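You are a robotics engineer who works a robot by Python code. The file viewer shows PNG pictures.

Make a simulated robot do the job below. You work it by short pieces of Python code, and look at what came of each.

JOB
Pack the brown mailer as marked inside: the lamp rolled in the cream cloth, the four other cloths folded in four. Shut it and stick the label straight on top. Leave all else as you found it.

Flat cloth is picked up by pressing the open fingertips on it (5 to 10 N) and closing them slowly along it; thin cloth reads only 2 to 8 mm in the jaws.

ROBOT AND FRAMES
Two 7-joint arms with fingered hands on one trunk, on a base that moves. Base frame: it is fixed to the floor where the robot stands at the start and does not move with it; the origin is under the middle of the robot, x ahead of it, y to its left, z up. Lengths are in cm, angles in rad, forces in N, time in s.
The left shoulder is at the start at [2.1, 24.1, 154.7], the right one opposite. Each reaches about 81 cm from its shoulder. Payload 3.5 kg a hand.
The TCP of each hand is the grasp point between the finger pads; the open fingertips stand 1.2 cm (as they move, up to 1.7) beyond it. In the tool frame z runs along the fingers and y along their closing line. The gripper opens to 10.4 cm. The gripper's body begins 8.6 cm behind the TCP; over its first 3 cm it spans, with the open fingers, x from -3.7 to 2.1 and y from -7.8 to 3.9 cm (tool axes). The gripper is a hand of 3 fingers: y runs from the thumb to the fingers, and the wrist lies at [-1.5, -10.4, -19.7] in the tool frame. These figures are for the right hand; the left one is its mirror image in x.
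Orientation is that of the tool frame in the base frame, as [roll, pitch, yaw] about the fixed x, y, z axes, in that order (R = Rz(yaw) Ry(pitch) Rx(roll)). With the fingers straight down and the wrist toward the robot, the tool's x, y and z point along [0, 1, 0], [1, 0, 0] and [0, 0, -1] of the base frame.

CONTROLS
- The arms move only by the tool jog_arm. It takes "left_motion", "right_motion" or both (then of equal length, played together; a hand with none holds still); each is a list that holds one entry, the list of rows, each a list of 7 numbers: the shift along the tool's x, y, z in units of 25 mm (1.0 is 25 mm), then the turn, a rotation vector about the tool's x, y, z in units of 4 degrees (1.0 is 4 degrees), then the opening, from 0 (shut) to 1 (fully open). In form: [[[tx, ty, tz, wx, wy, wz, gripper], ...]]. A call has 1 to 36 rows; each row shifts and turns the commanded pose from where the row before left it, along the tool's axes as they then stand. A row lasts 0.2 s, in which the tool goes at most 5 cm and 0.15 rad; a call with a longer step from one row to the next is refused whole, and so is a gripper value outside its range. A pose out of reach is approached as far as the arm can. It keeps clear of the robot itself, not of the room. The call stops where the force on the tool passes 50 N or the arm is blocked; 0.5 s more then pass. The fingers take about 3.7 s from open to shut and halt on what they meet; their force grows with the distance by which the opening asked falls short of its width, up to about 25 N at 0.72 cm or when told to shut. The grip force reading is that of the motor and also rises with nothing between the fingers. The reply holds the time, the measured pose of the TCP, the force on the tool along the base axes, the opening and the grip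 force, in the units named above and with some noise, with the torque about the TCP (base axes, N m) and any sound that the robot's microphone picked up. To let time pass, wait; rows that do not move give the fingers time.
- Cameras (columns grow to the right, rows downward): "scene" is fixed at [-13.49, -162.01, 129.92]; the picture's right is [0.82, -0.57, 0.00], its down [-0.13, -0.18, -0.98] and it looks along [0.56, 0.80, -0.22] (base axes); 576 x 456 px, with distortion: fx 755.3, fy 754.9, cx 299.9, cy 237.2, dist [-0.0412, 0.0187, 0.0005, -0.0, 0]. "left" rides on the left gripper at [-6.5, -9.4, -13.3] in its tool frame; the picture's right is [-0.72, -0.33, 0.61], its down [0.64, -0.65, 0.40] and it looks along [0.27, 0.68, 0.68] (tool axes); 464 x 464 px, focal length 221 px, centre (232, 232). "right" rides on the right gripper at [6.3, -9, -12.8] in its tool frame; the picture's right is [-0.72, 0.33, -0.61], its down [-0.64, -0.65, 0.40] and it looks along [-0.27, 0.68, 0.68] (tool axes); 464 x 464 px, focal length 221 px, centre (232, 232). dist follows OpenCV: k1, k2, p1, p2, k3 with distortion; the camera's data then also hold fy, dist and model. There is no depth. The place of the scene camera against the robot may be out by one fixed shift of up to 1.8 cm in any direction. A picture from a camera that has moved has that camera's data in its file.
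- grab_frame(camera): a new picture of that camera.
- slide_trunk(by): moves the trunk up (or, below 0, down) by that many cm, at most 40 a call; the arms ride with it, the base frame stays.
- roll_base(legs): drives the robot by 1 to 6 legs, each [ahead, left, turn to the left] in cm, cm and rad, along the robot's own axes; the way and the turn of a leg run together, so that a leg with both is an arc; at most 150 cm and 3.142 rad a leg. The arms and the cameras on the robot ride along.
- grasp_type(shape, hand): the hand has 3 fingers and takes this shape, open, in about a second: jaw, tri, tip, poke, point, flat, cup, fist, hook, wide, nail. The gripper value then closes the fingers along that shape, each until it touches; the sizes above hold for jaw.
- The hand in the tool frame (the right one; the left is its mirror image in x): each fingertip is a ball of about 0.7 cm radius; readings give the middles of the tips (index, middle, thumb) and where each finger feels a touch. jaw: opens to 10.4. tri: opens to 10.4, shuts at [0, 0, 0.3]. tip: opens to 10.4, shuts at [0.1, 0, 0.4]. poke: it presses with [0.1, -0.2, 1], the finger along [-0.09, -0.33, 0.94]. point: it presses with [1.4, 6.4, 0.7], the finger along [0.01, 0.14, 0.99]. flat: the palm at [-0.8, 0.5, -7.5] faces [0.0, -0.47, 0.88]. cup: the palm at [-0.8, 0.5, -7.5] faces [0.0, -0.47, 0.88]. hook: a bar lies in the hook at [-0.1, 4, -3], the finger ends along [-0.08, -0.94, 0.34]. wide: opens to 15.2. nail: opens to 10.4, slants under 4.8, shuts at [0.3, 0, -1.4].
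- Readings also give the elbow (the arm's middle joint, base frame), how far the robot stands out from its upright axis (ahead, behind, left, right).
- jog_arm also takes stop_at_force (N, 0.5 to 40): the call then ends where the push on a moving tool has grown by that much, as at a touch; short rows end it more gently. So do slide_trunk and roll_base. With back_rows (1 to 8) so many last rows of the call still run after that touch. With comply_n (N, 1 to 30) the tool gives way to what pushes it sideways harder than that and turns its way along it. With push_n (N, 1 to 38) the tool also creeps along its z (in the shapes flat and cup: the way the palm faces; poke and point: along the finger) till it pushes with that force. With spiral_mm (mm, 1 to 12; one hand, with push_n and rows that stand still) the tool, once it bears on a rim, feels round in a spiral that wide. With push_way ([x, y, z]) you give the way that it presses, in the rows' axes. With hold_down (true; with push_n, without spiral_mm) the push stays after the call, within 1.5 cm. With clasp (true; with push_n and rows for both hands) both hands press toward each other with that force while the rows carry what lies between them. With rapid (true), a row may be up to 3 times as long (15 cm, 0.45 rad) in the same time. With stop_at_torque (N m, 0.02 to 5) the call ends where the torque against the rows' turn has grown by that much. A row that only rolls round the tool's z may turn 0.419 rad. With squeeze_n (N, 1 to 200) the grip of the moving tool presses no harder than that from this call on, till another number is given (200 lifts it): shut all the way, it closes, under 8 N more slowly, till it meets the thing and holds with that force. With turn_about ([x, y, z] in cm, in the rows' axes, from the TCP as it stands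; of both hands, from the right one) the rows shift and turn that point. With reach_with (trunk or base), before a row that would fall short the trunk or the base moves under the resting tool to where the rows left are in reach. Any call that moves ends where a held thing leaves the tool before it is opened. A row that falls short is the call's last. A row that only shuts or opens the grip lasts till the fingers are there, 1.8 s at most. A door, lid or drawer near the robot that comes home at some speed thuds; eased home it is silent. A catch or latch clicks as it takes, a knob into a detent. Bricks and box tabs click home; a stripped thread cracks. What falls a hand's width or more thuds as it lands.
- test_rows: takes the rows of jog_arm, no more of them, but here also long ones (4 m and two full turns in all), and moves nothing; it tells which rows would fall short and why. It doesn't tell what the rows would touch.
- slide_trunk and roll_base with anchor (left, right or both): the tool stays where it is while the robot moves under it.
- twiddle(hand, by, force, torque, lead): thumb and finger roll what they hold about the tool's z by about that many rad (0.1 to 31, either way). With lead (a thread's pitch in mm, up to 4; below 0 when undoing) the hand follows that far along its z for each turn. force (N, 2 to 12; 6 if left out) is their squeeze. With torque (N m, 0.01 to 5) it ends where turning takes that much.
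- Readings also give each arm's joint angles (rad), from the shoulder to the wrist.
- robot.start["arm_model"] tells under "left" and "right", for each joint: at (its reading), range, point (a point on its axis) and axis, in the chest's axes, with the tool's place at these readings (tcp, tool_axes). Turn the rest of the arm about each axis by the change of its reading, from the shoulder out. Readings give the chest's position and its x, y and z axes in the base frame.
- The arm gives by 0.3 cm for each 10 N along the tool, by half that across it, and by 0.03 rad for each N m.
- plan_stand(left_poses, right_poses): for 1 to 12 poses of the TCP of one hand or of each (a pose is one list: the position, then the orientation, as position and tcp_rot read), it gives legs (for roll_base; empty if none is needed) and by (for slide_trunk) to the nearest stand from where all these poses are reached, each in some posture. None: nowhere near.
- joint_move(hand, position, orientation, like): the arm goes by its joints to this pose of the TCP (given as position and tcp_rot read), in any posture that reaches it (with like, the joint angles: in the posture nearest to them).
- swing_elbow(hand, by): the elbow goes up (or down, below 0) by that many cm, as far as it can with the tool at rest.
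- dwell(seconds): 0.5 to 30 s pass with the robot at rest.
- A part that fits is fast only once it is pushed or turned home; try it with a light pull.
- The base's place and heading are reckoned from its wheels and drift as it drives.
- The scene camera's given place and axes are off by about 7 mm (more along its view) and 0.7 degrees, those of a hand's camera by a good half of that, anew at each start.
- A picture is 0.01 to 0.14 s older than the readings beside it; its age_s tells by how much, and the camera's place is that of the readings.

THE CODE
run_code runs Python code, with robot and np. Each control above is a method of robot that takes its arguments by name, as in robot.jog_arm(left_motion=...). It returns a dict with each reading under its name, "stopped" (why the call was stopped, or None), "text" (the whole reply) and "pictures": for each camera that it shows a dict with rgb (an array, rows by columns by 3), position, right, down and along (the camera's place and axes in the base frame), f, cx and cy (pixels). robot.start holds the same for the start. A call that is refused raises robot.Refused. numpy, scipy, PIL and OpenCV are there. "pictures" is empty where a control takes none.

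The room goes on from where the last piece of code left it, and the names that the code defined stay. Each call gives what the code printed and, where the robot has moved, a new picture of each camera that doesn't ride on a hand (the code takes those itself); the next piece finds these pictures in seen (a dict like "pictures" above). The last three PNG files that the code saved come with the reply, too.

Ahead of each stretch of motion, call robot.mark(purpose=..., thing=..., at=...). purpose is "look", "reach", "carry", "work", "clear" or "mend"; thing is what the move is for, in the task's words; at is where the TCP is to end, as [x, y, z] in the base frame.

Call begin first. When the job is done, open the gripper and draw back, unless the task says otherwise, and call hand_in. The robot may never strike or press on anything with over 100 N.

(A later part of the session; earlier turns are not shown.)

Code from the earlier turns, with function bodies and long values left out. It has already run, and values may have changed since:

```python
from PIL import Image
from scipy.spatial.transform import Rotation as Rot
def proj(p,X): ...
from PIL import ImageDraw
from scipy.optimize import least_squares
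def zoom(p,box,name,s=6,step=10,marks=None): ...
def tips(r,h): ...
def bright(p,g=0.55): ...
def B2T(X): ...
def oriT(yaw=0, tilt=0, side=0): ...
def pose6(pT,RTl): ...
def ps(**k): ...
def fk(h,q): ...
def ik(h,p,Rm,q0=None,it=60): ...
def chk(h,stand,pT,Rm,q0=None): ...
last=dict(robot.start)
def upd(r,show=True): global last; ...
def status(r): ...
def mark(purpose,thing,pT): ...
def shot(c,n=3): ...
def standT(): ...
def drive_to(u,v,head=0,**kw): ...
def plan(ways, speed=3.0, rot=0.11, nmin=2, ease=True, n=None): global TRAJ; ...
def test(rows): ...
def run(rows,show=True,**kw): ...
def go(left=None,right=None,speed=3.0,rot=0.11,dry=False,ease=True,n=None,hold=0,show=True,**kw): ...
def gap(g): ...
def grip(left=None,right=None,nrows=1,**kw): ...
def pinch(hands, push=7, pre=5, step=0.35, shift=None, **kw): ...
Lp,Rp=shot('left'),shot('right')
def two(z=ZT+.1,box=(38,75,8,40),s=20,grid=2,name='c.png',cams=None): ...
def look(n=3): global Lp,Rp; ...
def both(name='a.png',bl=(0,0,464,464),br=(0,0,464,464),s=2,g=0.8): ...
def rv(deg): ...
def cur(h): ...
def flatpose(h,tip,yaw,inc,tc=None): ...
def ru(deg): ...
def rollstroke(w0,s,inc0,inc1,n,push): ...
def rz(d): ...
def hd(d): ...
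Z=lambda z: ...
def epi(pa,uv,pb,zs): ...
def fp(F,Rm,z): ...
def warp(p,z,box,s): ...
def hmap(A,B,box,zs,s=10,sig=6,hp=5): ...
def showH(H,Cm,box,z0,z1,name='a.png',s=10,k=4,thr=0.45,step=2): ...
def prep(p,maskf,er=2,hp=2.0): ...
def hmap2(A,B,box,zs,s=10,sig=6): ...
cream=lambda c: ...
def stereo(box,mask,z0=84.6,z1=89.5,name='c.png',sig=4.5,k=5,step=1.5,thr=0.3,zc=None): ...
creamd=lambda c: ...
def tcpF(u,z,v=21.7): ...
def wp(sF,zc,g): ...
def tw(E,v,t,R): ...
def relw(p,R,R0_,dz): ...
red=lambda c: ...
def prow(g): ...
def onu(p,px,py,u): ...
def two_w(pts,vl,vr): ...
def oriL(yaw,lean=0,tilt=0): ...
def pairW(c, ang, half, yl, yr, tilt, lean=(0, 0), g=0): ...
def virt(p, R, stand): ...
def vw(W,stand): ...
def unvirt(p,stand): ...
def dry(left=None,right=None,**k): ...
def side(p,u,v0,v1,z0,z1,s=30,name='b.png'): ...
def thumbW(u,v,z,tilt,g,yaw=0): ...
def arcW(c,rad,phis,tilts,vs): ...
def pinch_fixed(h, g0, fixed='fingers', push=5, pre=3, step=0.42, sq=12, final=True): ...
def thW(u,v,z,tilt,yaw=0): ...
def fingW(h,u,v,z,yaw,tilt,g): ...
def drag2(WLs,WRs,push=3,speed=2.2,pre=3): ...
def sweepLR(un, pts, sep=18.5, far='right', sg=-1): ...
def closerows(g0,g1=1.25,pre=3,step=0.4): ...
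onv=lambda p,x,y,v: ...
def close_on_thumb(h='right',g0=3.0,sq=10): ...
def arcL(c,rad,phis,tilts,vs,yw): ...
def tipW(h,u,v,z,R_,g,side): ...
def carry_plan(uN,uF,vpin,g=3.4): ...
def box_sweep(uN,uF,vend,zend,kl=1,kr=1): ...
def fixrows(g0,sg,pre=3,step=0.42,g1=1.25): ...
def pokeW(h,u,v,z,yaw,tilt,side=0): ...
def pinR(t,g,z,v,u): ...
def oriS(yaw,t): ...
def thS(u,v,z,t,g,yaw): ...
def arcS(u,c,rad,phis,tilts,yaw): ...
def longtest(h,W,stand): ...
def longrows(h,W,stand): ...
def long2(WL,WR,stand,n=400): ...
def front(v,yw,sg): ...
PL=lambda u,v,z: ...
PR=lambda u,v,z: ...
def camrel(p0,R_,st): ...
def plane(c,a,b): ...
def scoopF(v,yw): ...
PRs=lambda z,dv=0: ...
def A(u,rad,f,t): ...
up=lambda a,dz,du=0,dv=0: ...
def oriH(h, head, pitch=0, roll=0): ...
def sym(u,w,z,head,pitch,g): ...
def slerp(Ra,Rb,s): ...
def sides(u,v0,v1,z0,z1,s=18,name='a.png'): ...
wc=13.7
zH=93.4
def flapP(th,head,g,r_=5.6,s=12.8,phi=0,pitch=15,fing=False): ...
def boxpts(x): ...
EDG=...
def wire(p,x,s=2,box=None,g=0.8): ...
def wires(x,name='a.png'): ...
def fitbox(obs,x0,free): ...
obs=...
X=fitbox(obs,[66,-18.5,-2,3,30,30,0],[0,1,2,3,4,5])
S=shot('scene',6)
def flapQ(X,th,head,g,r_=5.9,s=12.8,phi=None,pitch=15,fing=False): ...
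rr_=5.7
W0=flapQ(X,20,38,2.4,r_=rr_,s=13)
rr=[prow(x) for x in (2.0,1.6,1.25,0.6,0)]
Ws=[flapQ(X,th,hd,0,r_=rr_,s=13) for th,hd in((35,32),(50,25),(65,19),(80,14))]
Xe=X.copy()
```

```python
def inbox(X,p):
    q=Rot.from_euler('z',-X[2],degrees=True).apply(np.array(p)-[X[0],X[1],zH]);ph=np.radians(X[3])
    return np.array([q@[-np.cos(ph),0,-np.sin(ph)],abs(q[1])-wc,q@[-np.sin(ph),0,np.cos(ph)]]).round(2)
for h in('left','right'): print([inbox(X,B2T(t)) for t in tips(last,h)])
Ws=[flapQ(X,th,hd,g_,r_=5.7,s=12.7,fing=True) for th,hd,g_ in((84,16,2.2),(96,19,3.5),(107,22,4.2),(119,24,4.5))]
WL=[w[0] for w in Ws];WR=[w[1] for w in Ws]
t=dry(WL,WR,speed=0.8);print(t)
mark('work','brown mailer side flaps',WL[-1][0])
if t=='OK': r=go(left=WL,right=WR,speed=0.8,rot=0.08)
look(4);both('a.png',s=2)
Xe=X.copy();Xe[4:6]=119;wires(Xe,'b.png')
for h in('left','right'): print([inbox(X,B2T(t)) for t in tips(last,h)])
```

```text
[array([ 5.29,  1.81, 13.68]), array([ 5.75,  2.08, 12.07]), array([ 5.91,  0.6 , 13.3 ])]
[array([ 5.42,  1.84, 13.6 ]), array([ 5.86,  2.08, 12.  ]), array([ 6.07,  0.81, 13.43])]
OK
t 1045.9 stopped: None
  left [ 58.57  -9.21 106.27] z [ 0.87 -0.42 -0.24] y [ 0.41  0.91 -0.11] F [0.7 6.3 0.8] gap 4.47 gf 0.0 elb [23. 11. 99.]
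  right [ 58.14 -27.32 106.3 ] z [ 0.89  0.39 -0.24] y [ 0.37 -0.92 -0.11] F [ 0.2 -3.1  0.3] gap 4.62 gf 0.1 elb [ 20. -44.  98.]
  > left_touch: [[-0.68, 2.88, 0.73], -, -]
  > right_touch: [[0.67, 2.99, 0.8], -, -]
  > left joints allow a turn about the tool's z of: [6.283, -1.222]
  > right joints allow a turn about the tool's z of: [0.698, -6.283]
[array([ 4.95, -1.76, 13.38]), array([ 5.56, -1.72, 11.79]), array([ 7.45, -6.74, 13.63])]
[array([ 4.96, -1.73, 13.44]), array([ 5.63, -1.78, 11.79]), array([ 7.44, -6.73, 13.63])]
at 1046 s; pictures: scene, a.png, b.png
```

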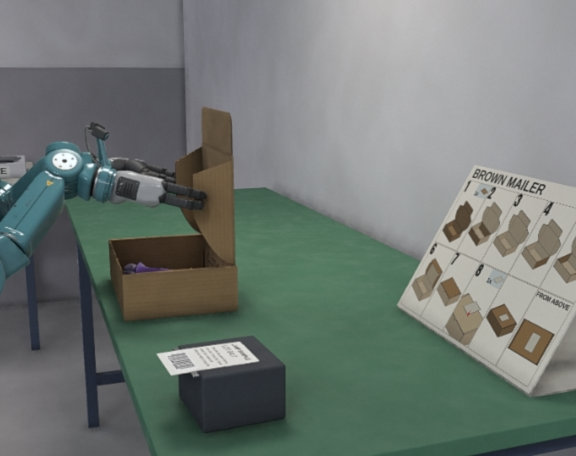

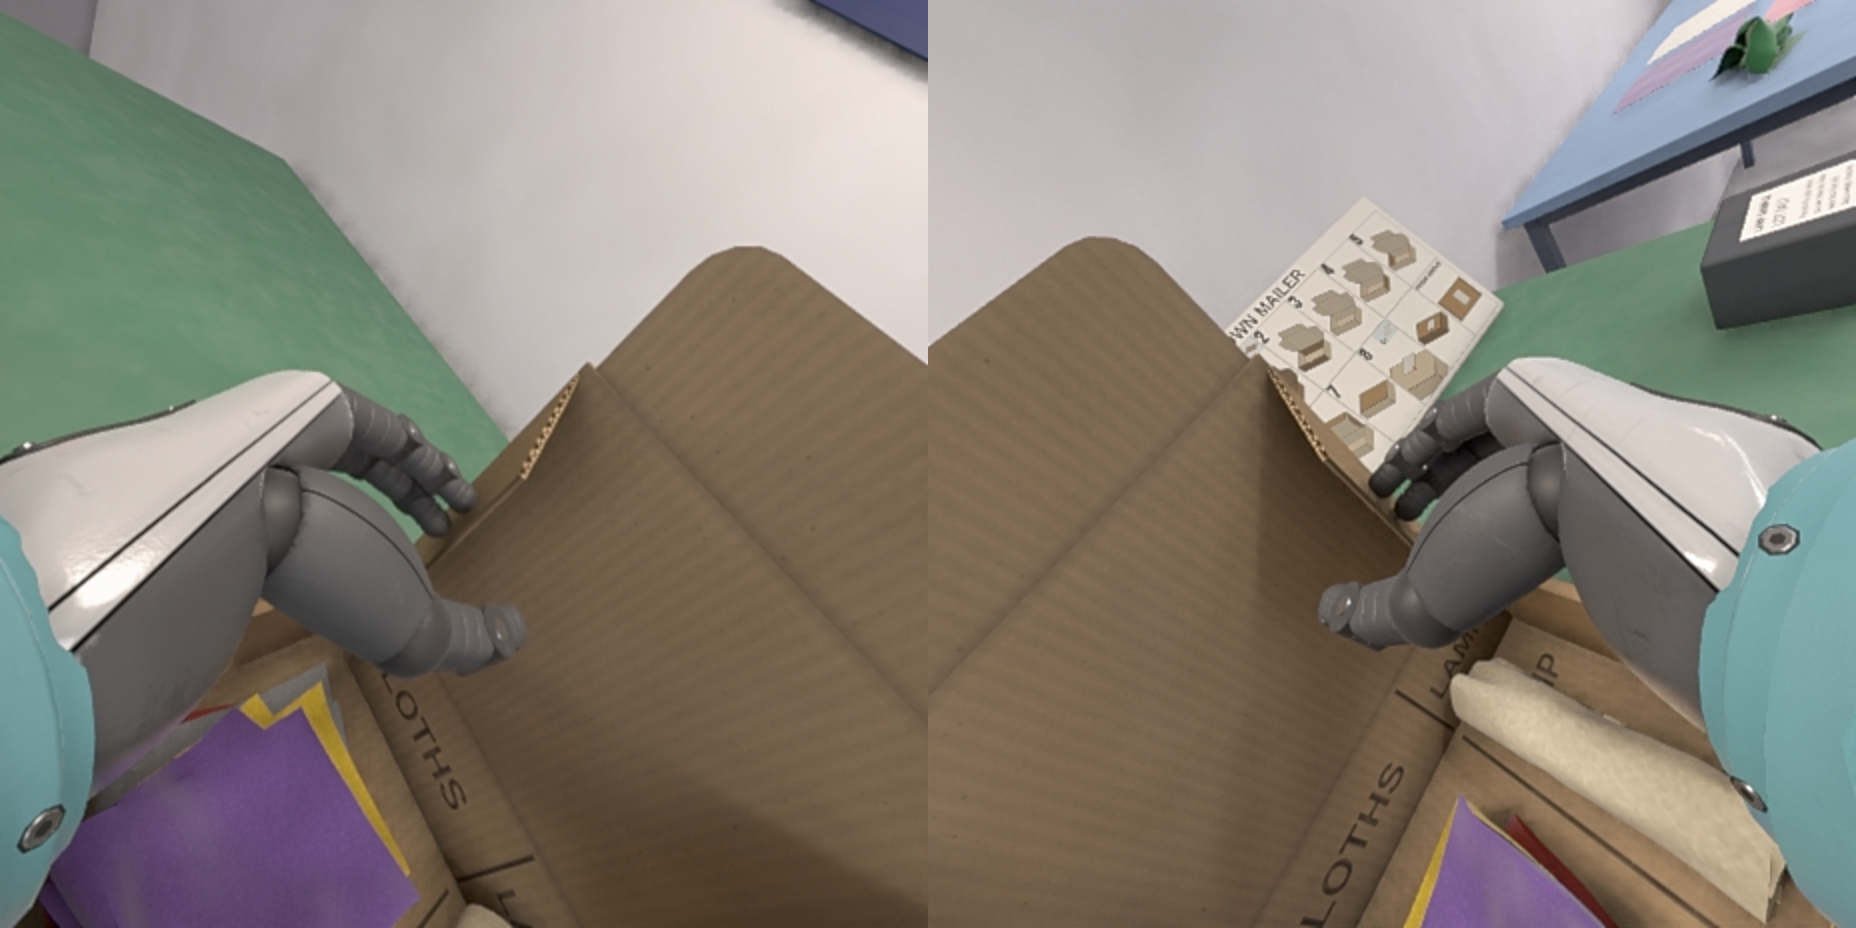

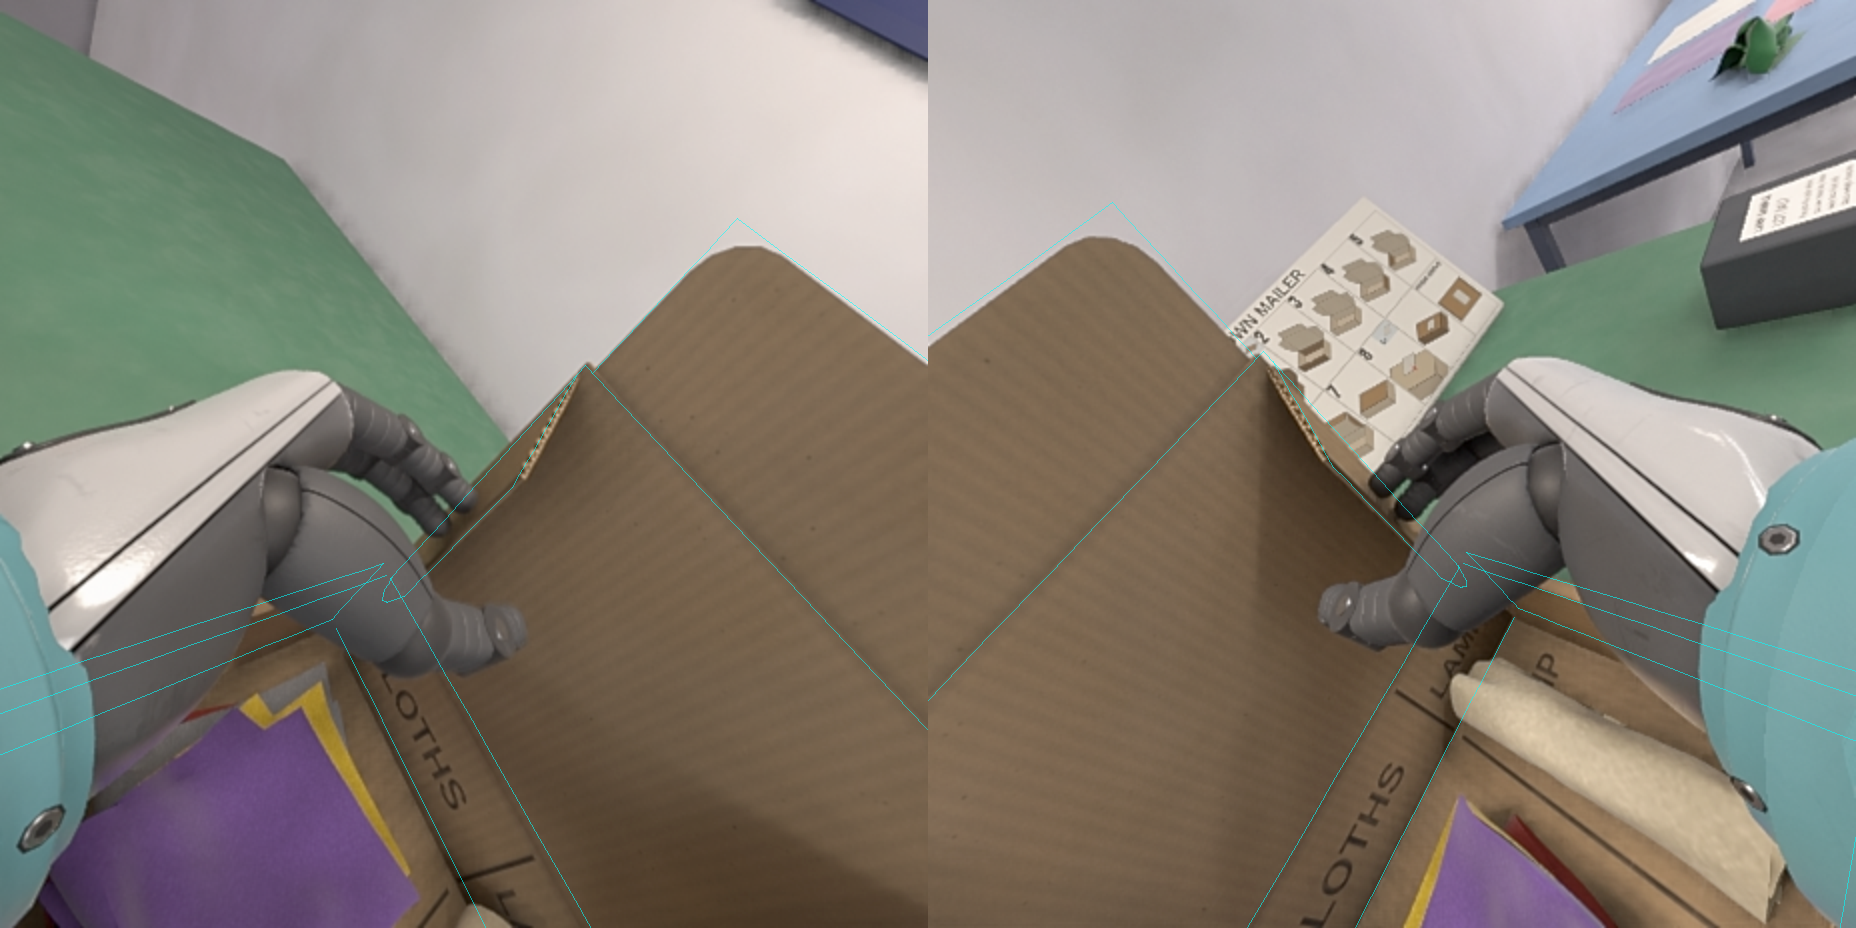

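```python
Ws=[flapQ(X,th,hd,g_,r_=r_,s=12.7,fing=True) for th,hd,g_,r_ in((102,24,4.5,5.7),(83,24,4.5,5.9))]
WL=[w[0] for w in Ws];WR=[w[1] for w in Ws]
mark('clear','brown mailer side flaps',WL[-1][0])
r=go(left=WL,right=WR,speed=1.0,rot=0.08)
look(4);both('a.png',s=2)
Xe=X.copy();Xe[4:6]=92;wires(Xe,'b.png')
for h in('left','right'): print([inbox(X,B2T(t)) for t in tips(last,h)])
```

```text
t 1048.0 stopped: None
  left [ 58.3   -5.64 106.37] z [ 0.87 -0.43 -0.24] y [ 0.42  0.9  -0.11] F [0.4 3.8 0.8] gap 4.45 gf 0.1 elb [ 22.  15. 100.]
  right [ 57.77 -30.91 106.39] z [ 0.89  0.39 -0.24] y [ 0.38 -0.92 -0.11] F [-0.2 -0.4  0.3] gap 4.58 gf 0.0 elb [ 19. -47.  98.]
  > left_touch: [-, [1.13, 2.3, 0.55], -]
  > right_touch: [-, [-0.99, 2.3, 0.53], -]
  > left joints allow a turn about the tool's z of: [4.189, -1.571]
  > right joints allow a turn about the tool's z of: [1.047, -4.189]
[array([ 5.48,  1.39, 13.53]), array([ 5.99,  1.43, 11.96]), array([ 7.94, -4.  , 13.78])]
[array([ 5.33,  1.39, 13.49]), array([ 6.01,  1.45, 11.92]), array([ 7.98, -4.03, 13.84])]
at 1048 s; pictures: scene, a.png, b.png
```

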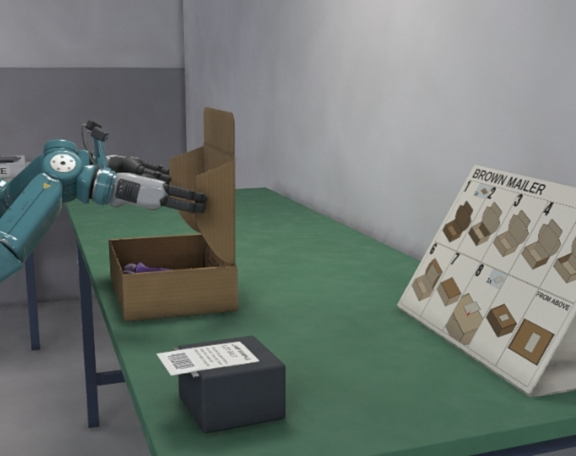

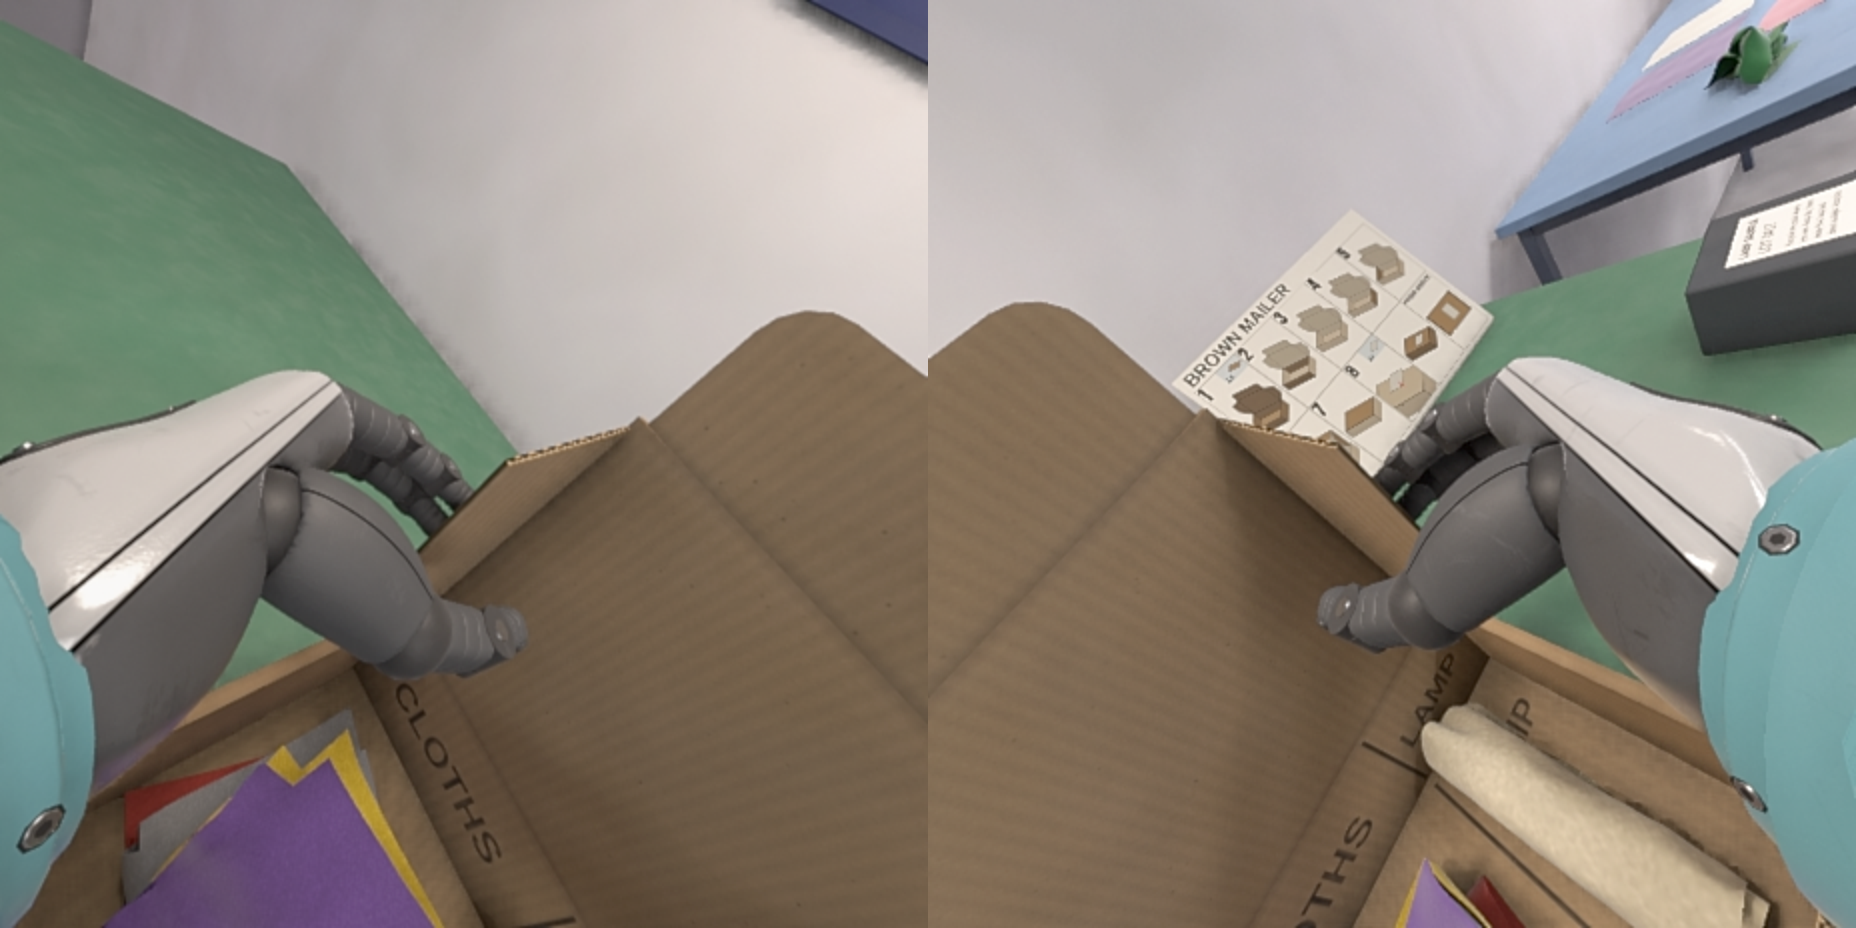

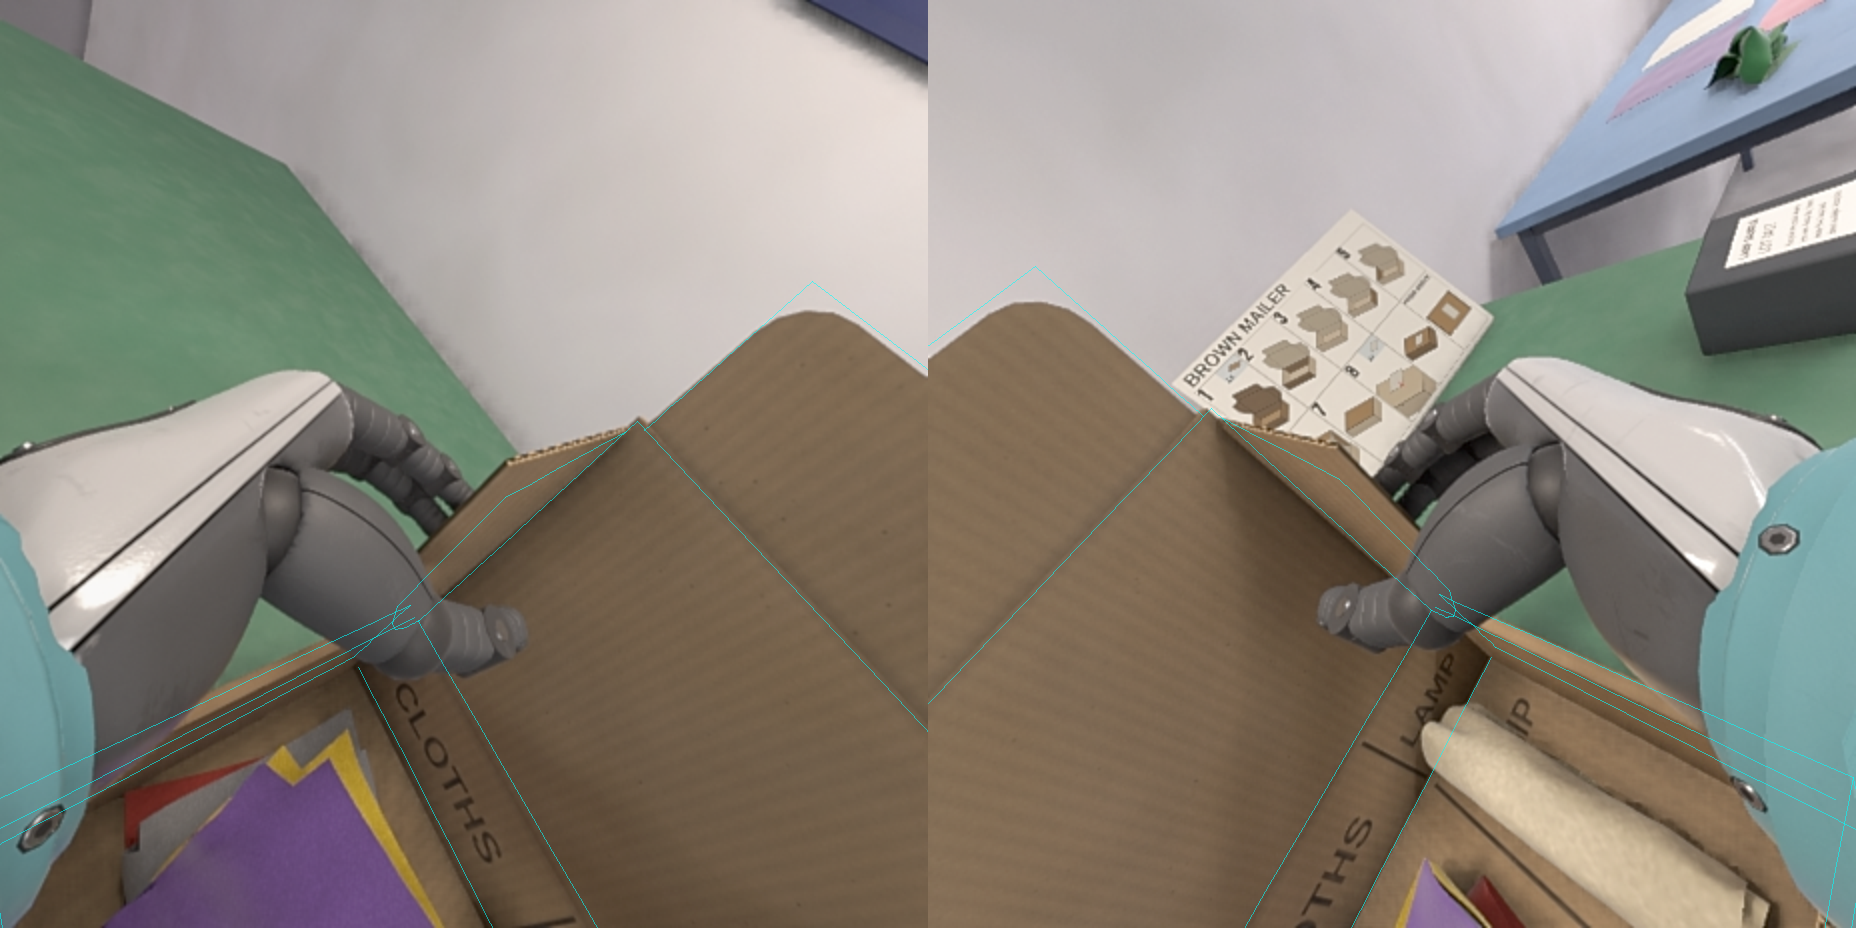

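```python
Ws=[flapQ(X,th,hd,g_,r_=r_,s=12.7,fing=True) for th,hd,g_,r_ in((100,25,4.2,5.7),(118,28,3.9,5.5),(131,32,3.7,5.35),(142,35,3.6,5.25))]
WL=[w[0] for w in Ws];WR=[w[1] for w in Ws]
t=dry(WL,WR,speed=1.0);print(t)
mark('work','brown mailer side flaps',WL[-1][0])
if t=='OK': r=go(left=WL,right=WR,speed=1.0,rot=0.08)
look(4);both('a.png',s=2)
Xe=X.copy();Xe[4:6]=142;wires(Xe,'b.png')
for h in('left','right'): print([inbox(X,B2T(t)) for t in tips(last,h)])
```

```text
OK
t 1049.8 stopped: None
  left [ 59.77 -10.07 106.51] z [ 0.78 -0.59 -0.21] y [ 0.57  0.81 -0.15] F [-0.5  5.1  1.3] gap 3.64 gf 0.0 elb [ 23.  15. 100.]
  right [ 59.44 -26.61 106.51] z [ 0.81  0.55 -0.21] y [ 0.53 -0.83 -0.15] F [-0.1 -2.   0.1] gap 3.55 gf 0.0 elb [ 21. -47.  99.]
  > left_touch: [[-0.97, 2.76, 1.25], -, -]
  > right_touch: [[1.0, 2.56, 1.13], -, -]
  > left joints allow a turn about the tool's z of: [4.363, -1.92]
  > right joints allow a turn about the tool's z of: [1.222, -4.363]
[array([ 3.67, -3.64, 13.45]), array([ 4.19, -3.62, 11.91]), array([ 6.71, -7.83, 13.95])]
[array([ 3.64, -3.66, 13.46]), array([ 4.14, -3.56, 11.78]), array([ 6.72, -7.84, 13.92])]
at 1050 s; pictures: scene, a.png, b.png
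```

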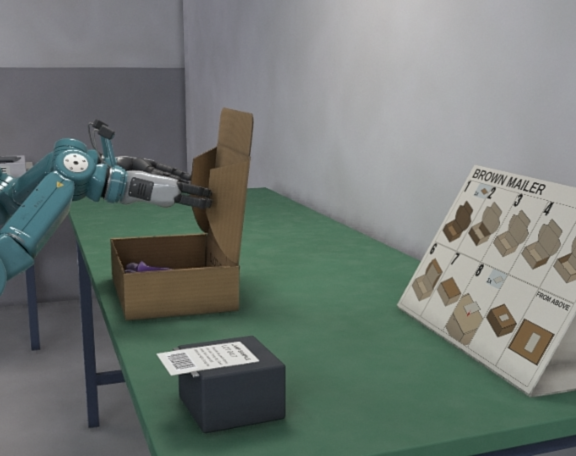

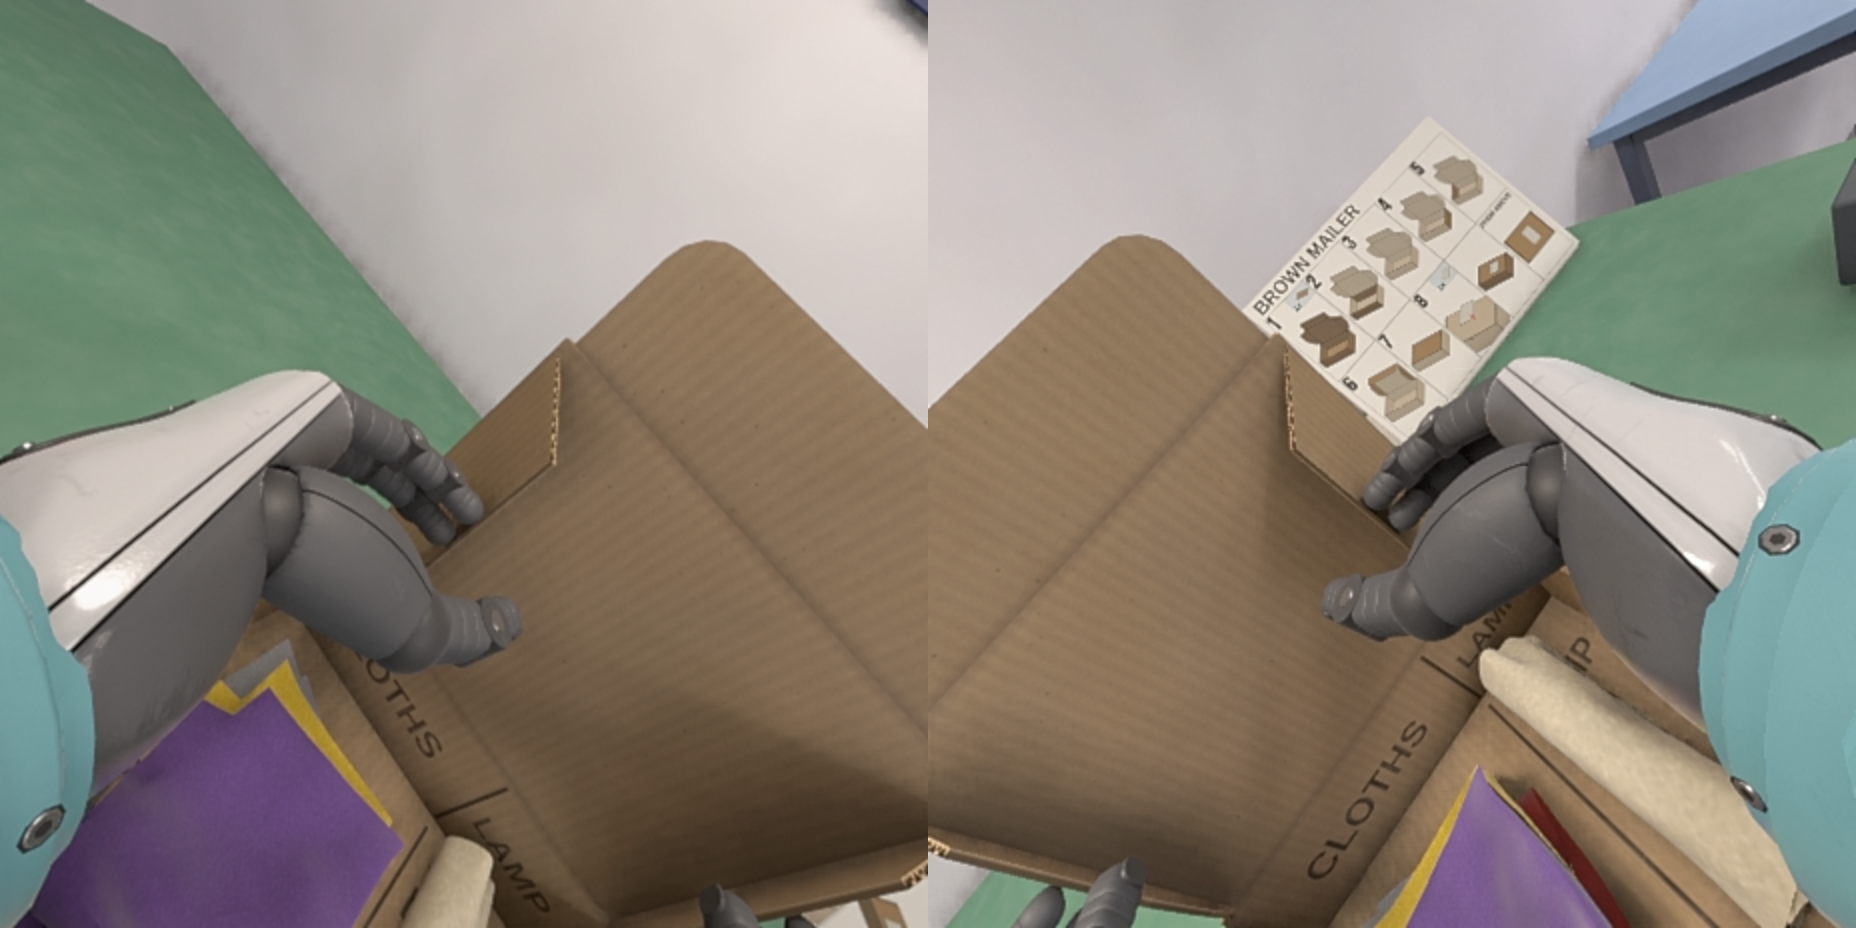

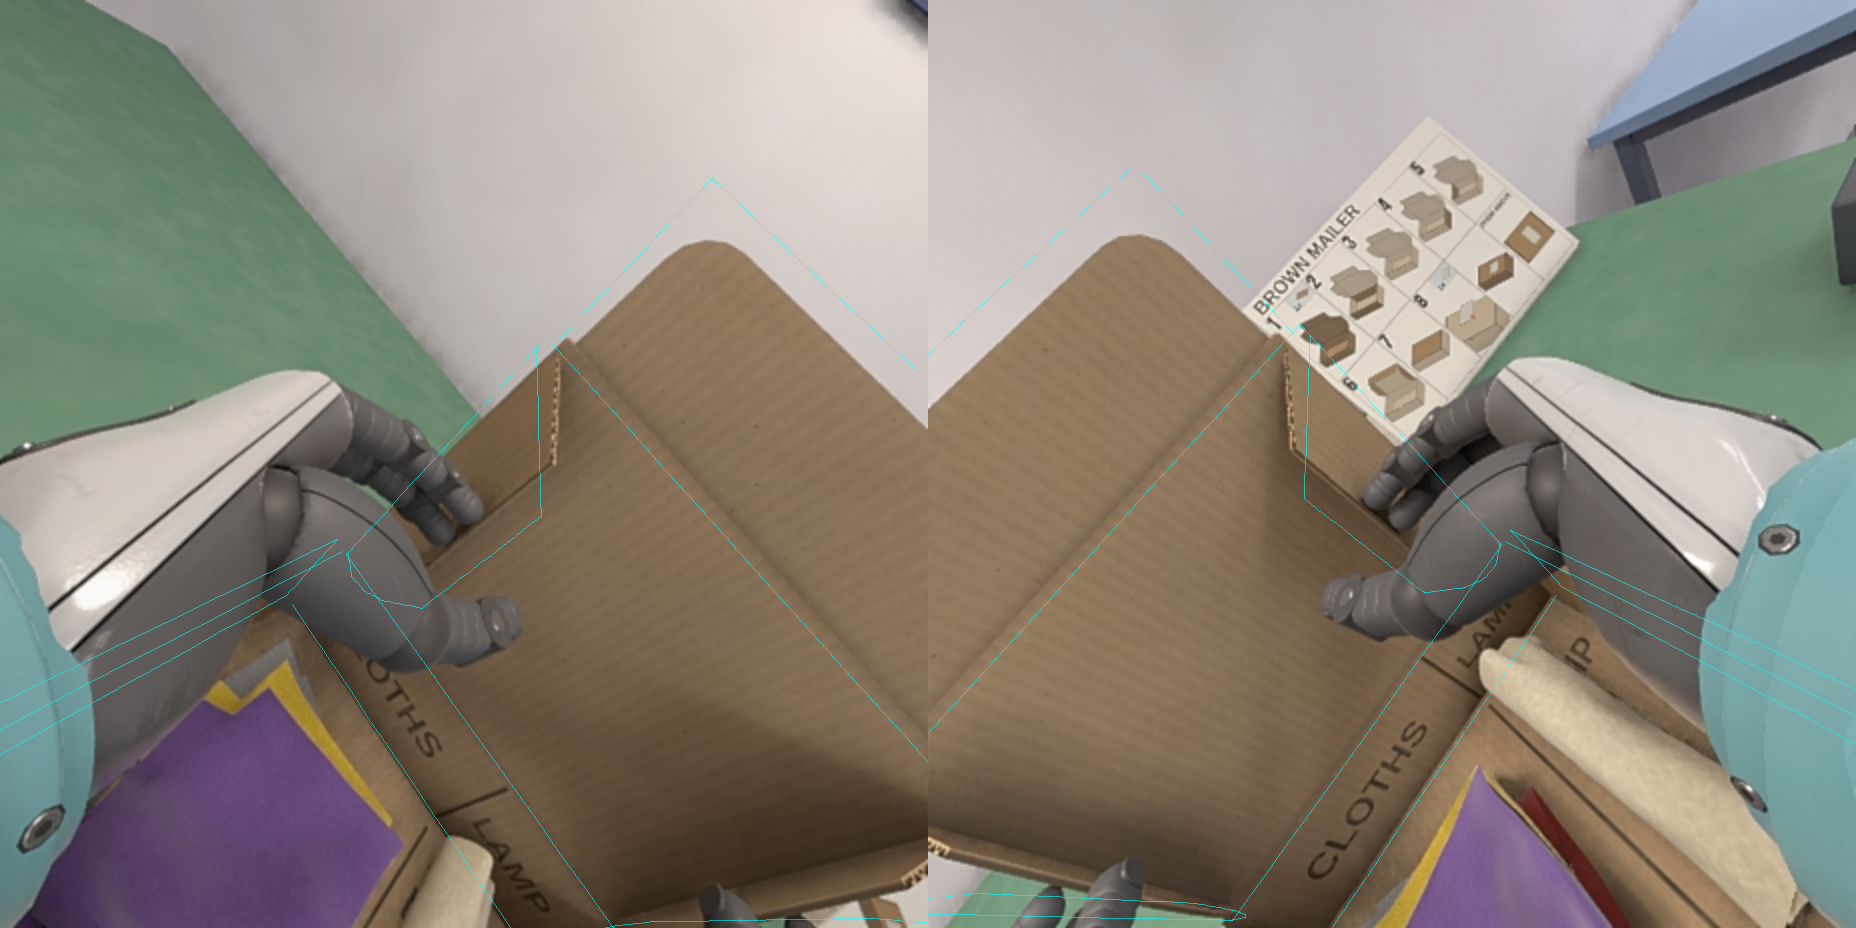

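```python
obs=[(Lp,'fL5',277,232),(Lp,'cL',284.5,170.5),(Lp,'hR',304,459),(Rp,'fR5',182.5,225),(Rp,'cR',175,168),(Rp,'hL',153,454)]
X2=fitbox(obs,X,[0,1,2,3,4,5])
wires(X2,'b.png')
for h in('left','right'): print([inbox(X2,B2T(t)) for t in tips(last,h)])
S=shot('scene',6);zoom(S,(105,95,280,325),'c.png',s=4,step=10)
```

```text
[ 66.55 -18.3   -1.89  -5.88 130.4  126.27   0.  ] res [0.2 0.3 0.2 1.7 3.6 1.  0.  0.  1.4 2.4 3.2 0.5]
[array([ 6.53, -3.86, 12.59]), array([ 6.79, -3.85, 10.98]), array([ 9.57, -8.09, 12.59])]
[array([ 6.3 , -3.43, 12.62]), array([ 6.52, -3.33, 10.89]), array([ 9.46, -7.58, 12.57])]
at 1050 s; pictures: b.png, c.png
```

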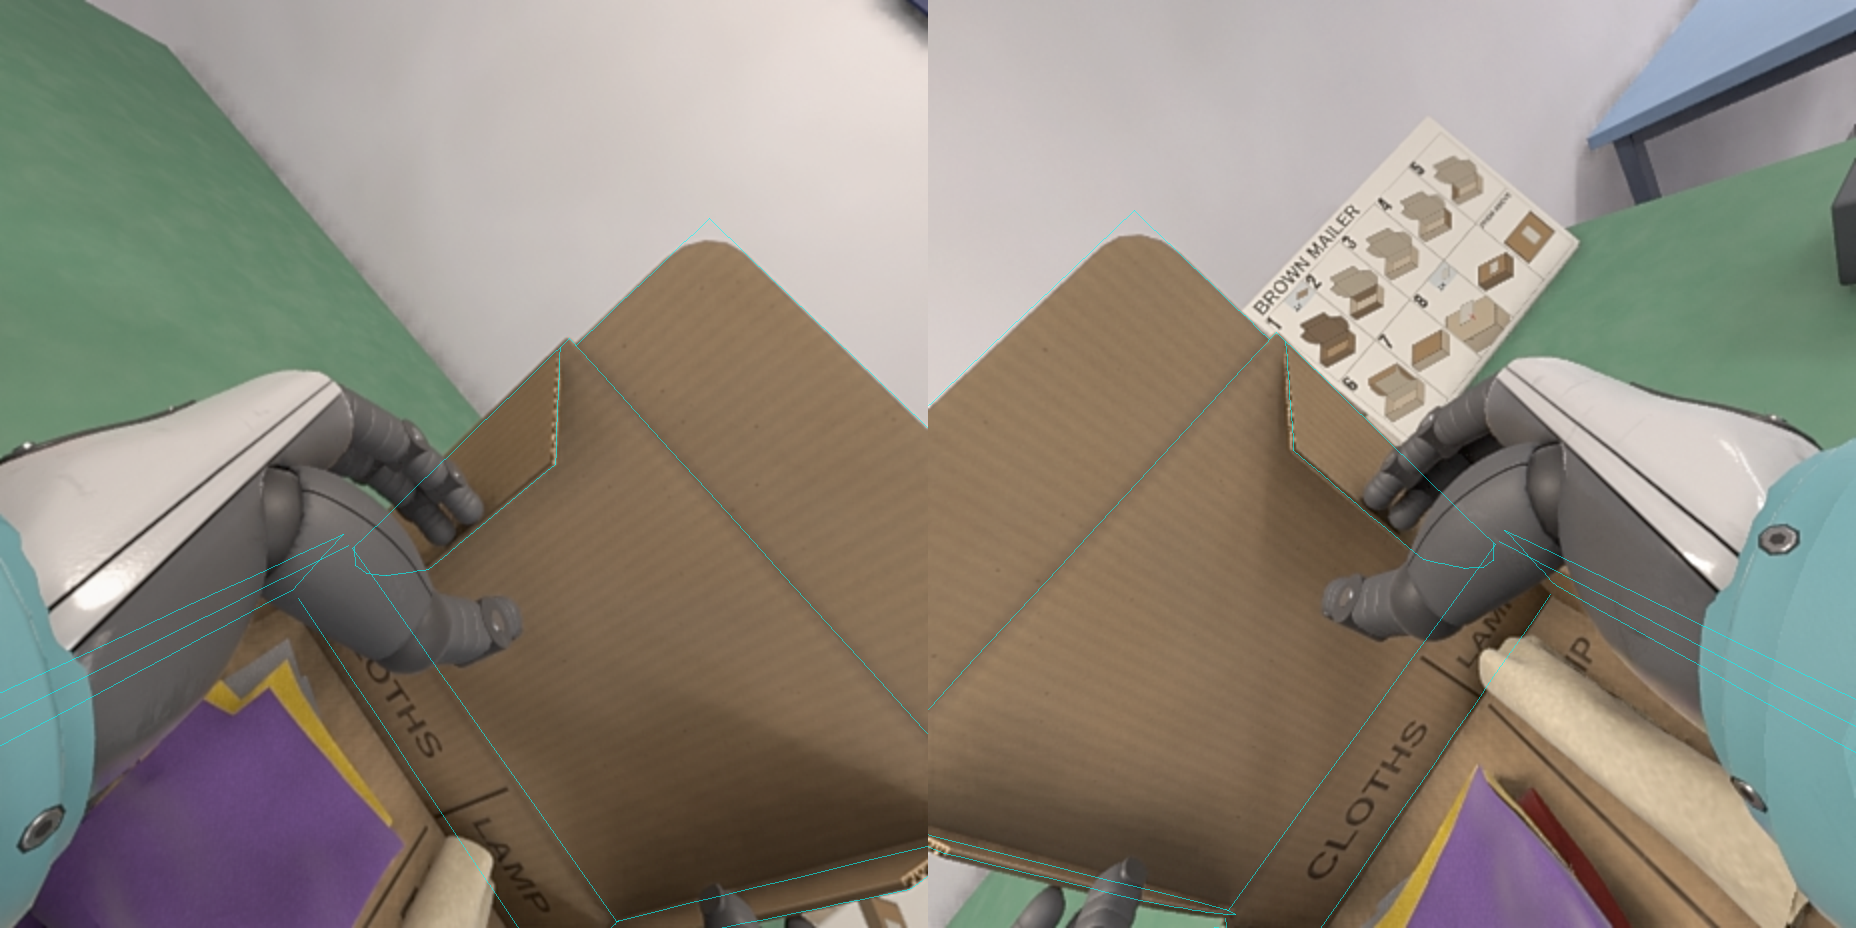

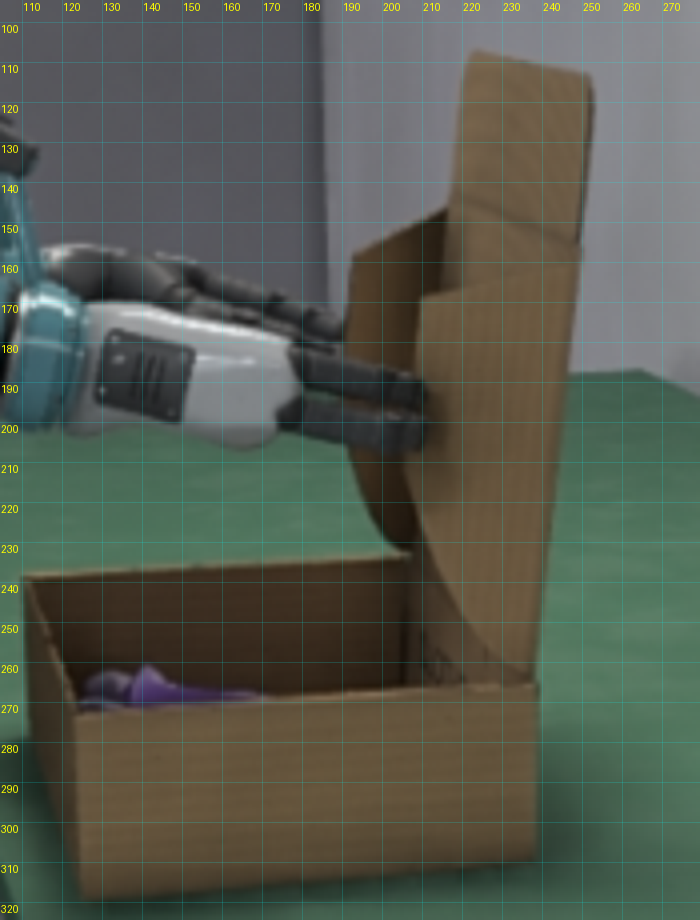

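```python
X=np.array([66.45,-18.3,-1.8,0.5,82,82,0])
def lidQ(X,a,w,s,head,g,pitch=10,ref='thumb',phi=None):
    out=[];Rz=Rot.from_euler('z',X[2],degrees=True).as_matrix();ph=np.radians(X[3] if phi is None else phi)
    for h,sg in (('left',1),('right',-1)):
        P=np.array([X[0],X[1],zH])+Rz@np.array([-s*np.sin(ph)-a*np.cos(ph),sg*w,s*np.cos(ph)-a*np.sin(ph)])
        R_=Rz@oriH(h,head,pitch)
        off=np.array([0.25*sg,g/2+0.72,0.37]) if ref=='fing' else np.array([0,-(g/2+0.8),0.27])
        out.append((list(P-R_@off),R_,gap(g)))
    return out
Ws=[lidQ(X,6.2,13.2,12.6,40,3.9,14,'fing'),lidQ(X,6.3,16.8,12.6,55,4.6,12,'fing'),lidQ(X,3.5,19.0,12.6,74,5.3,8,'fing'),lidQ(X,5.2,17.6,12.8,85,5.3,5)]
W2=[lidQ(X,5.0,13.5,12.8,85,4.9,5),lidQ(X,4.3,11.6,12.8,85,3.7,5),lidQ(X,3.5,10.5,12.8,85,2.8,5)]
print(dry([w[0] for w in Ws+W2],[w[1] for w in Ws+W2],speed=1.5))
rows=plan({'left':[w[0] for w in Ws],'right':[w[1] for w in Ws]},2.0,0.11)
Pp,RR_=TRAJ['right']
for i in range(0,len(Pp),1):
    g_=(rows['right'][max(i-1,0)][6])*10.36
    print(inbox(X,Pp[i]+RR_[i]@[0,-(g_/2+0.8),0.27]),inbox(X,Pp[i]+RR_[i]@[0,g_/2+0.72,0.35]))
```

```text
OK
[ 7.88 -7.47 13.52] [ 4.93 -3.3  12.7 ]
[ 8.23 -6.94 13.56] [ 5.25 -2.78 12.74]
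[ 8.97 -5.8  13.66] [ 5.79 -1.65 12.8 ]
[ 9.74 -4.23 13.75] [ 6.21 -0.14 12.85]
[10.5  -2.46 13.85] [ 6.38  1.45 12.86]
[11.1  -0.73 13.93] [ 6.33  2.82 12.85]
[11.25  0.76 13.95] [ 5.91  3.88 12.84]
[10.93  2.24 13.92] [ 5.07  4.84 12.84]
[10.32  3.3  13.86] [ 4.    5.35 12.85]
[ 9.4   3.64 13.72] [ 2.81  5.15 12.81]
[ 7.69  3.82 13.36] [ 0.99  4.82 12.57]
[ 6.03  3.89 12.99] [-0.72  4.55 12.29]
[ 5.2  3.9 12.8] [-1.57  4.41 12.15]
at 1050 s; pictures: scene
```

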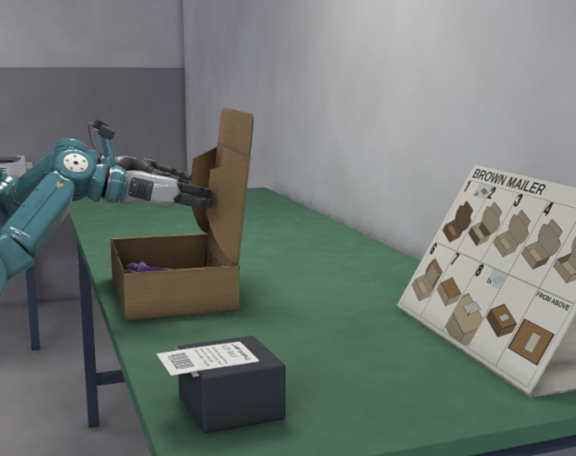

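```python
mark('mend','brown mailer side flaps',Ws[-1][0][0])
r=go(left=[w[0] for w in Ws],right=[w[1] for w in Ws],speed=1.7,rot=0.1)
look(4);both('a.png',s=2);wires(X,'b.png')
for h in('left','right'): print([inbox(X,B2T(t)) for t in tips(last,h)])
```

```text
t 1053.5 stopped: None
  left [ 65.15  -0.12 105.98] z [ 0.05 -1.   -0.01] y [ 0.99  0.06 -0.09] F [-1.4  2.5  1.4] gap 5.26 gf 0.1 elb [ 28.  27. 114.]
  right [ 63.93 -36.35 105.83] z [ 0.11  0.99 -0.01] y [ 0.99 -0.11 -0.08] F [ 0.4 -1.5  0.8] gap 5.28 gf 0.0 elb [ 26. -64. 114.]
  > right_touch: [-, -, [-0.61, -3.72, 1.1]]
  > left joints allow a turn about the tool's z of: [0.873, -0.175]
  > right joints allow a turn about the tool's z of: [0.349, -1.047]
[array([-1.58,  4.32, 12.87]), array([-1.56,  4.33, 11.16]), array([ 5.21,  3.85, 12.9 ])]
[array([-1.49,  4.29, 12.76]), array([-1.39,  4.28, 11.04]), array([ 5.27,  3.85, 12.75])]
at 1053 s; pictures: scene, a.png, b.png
```

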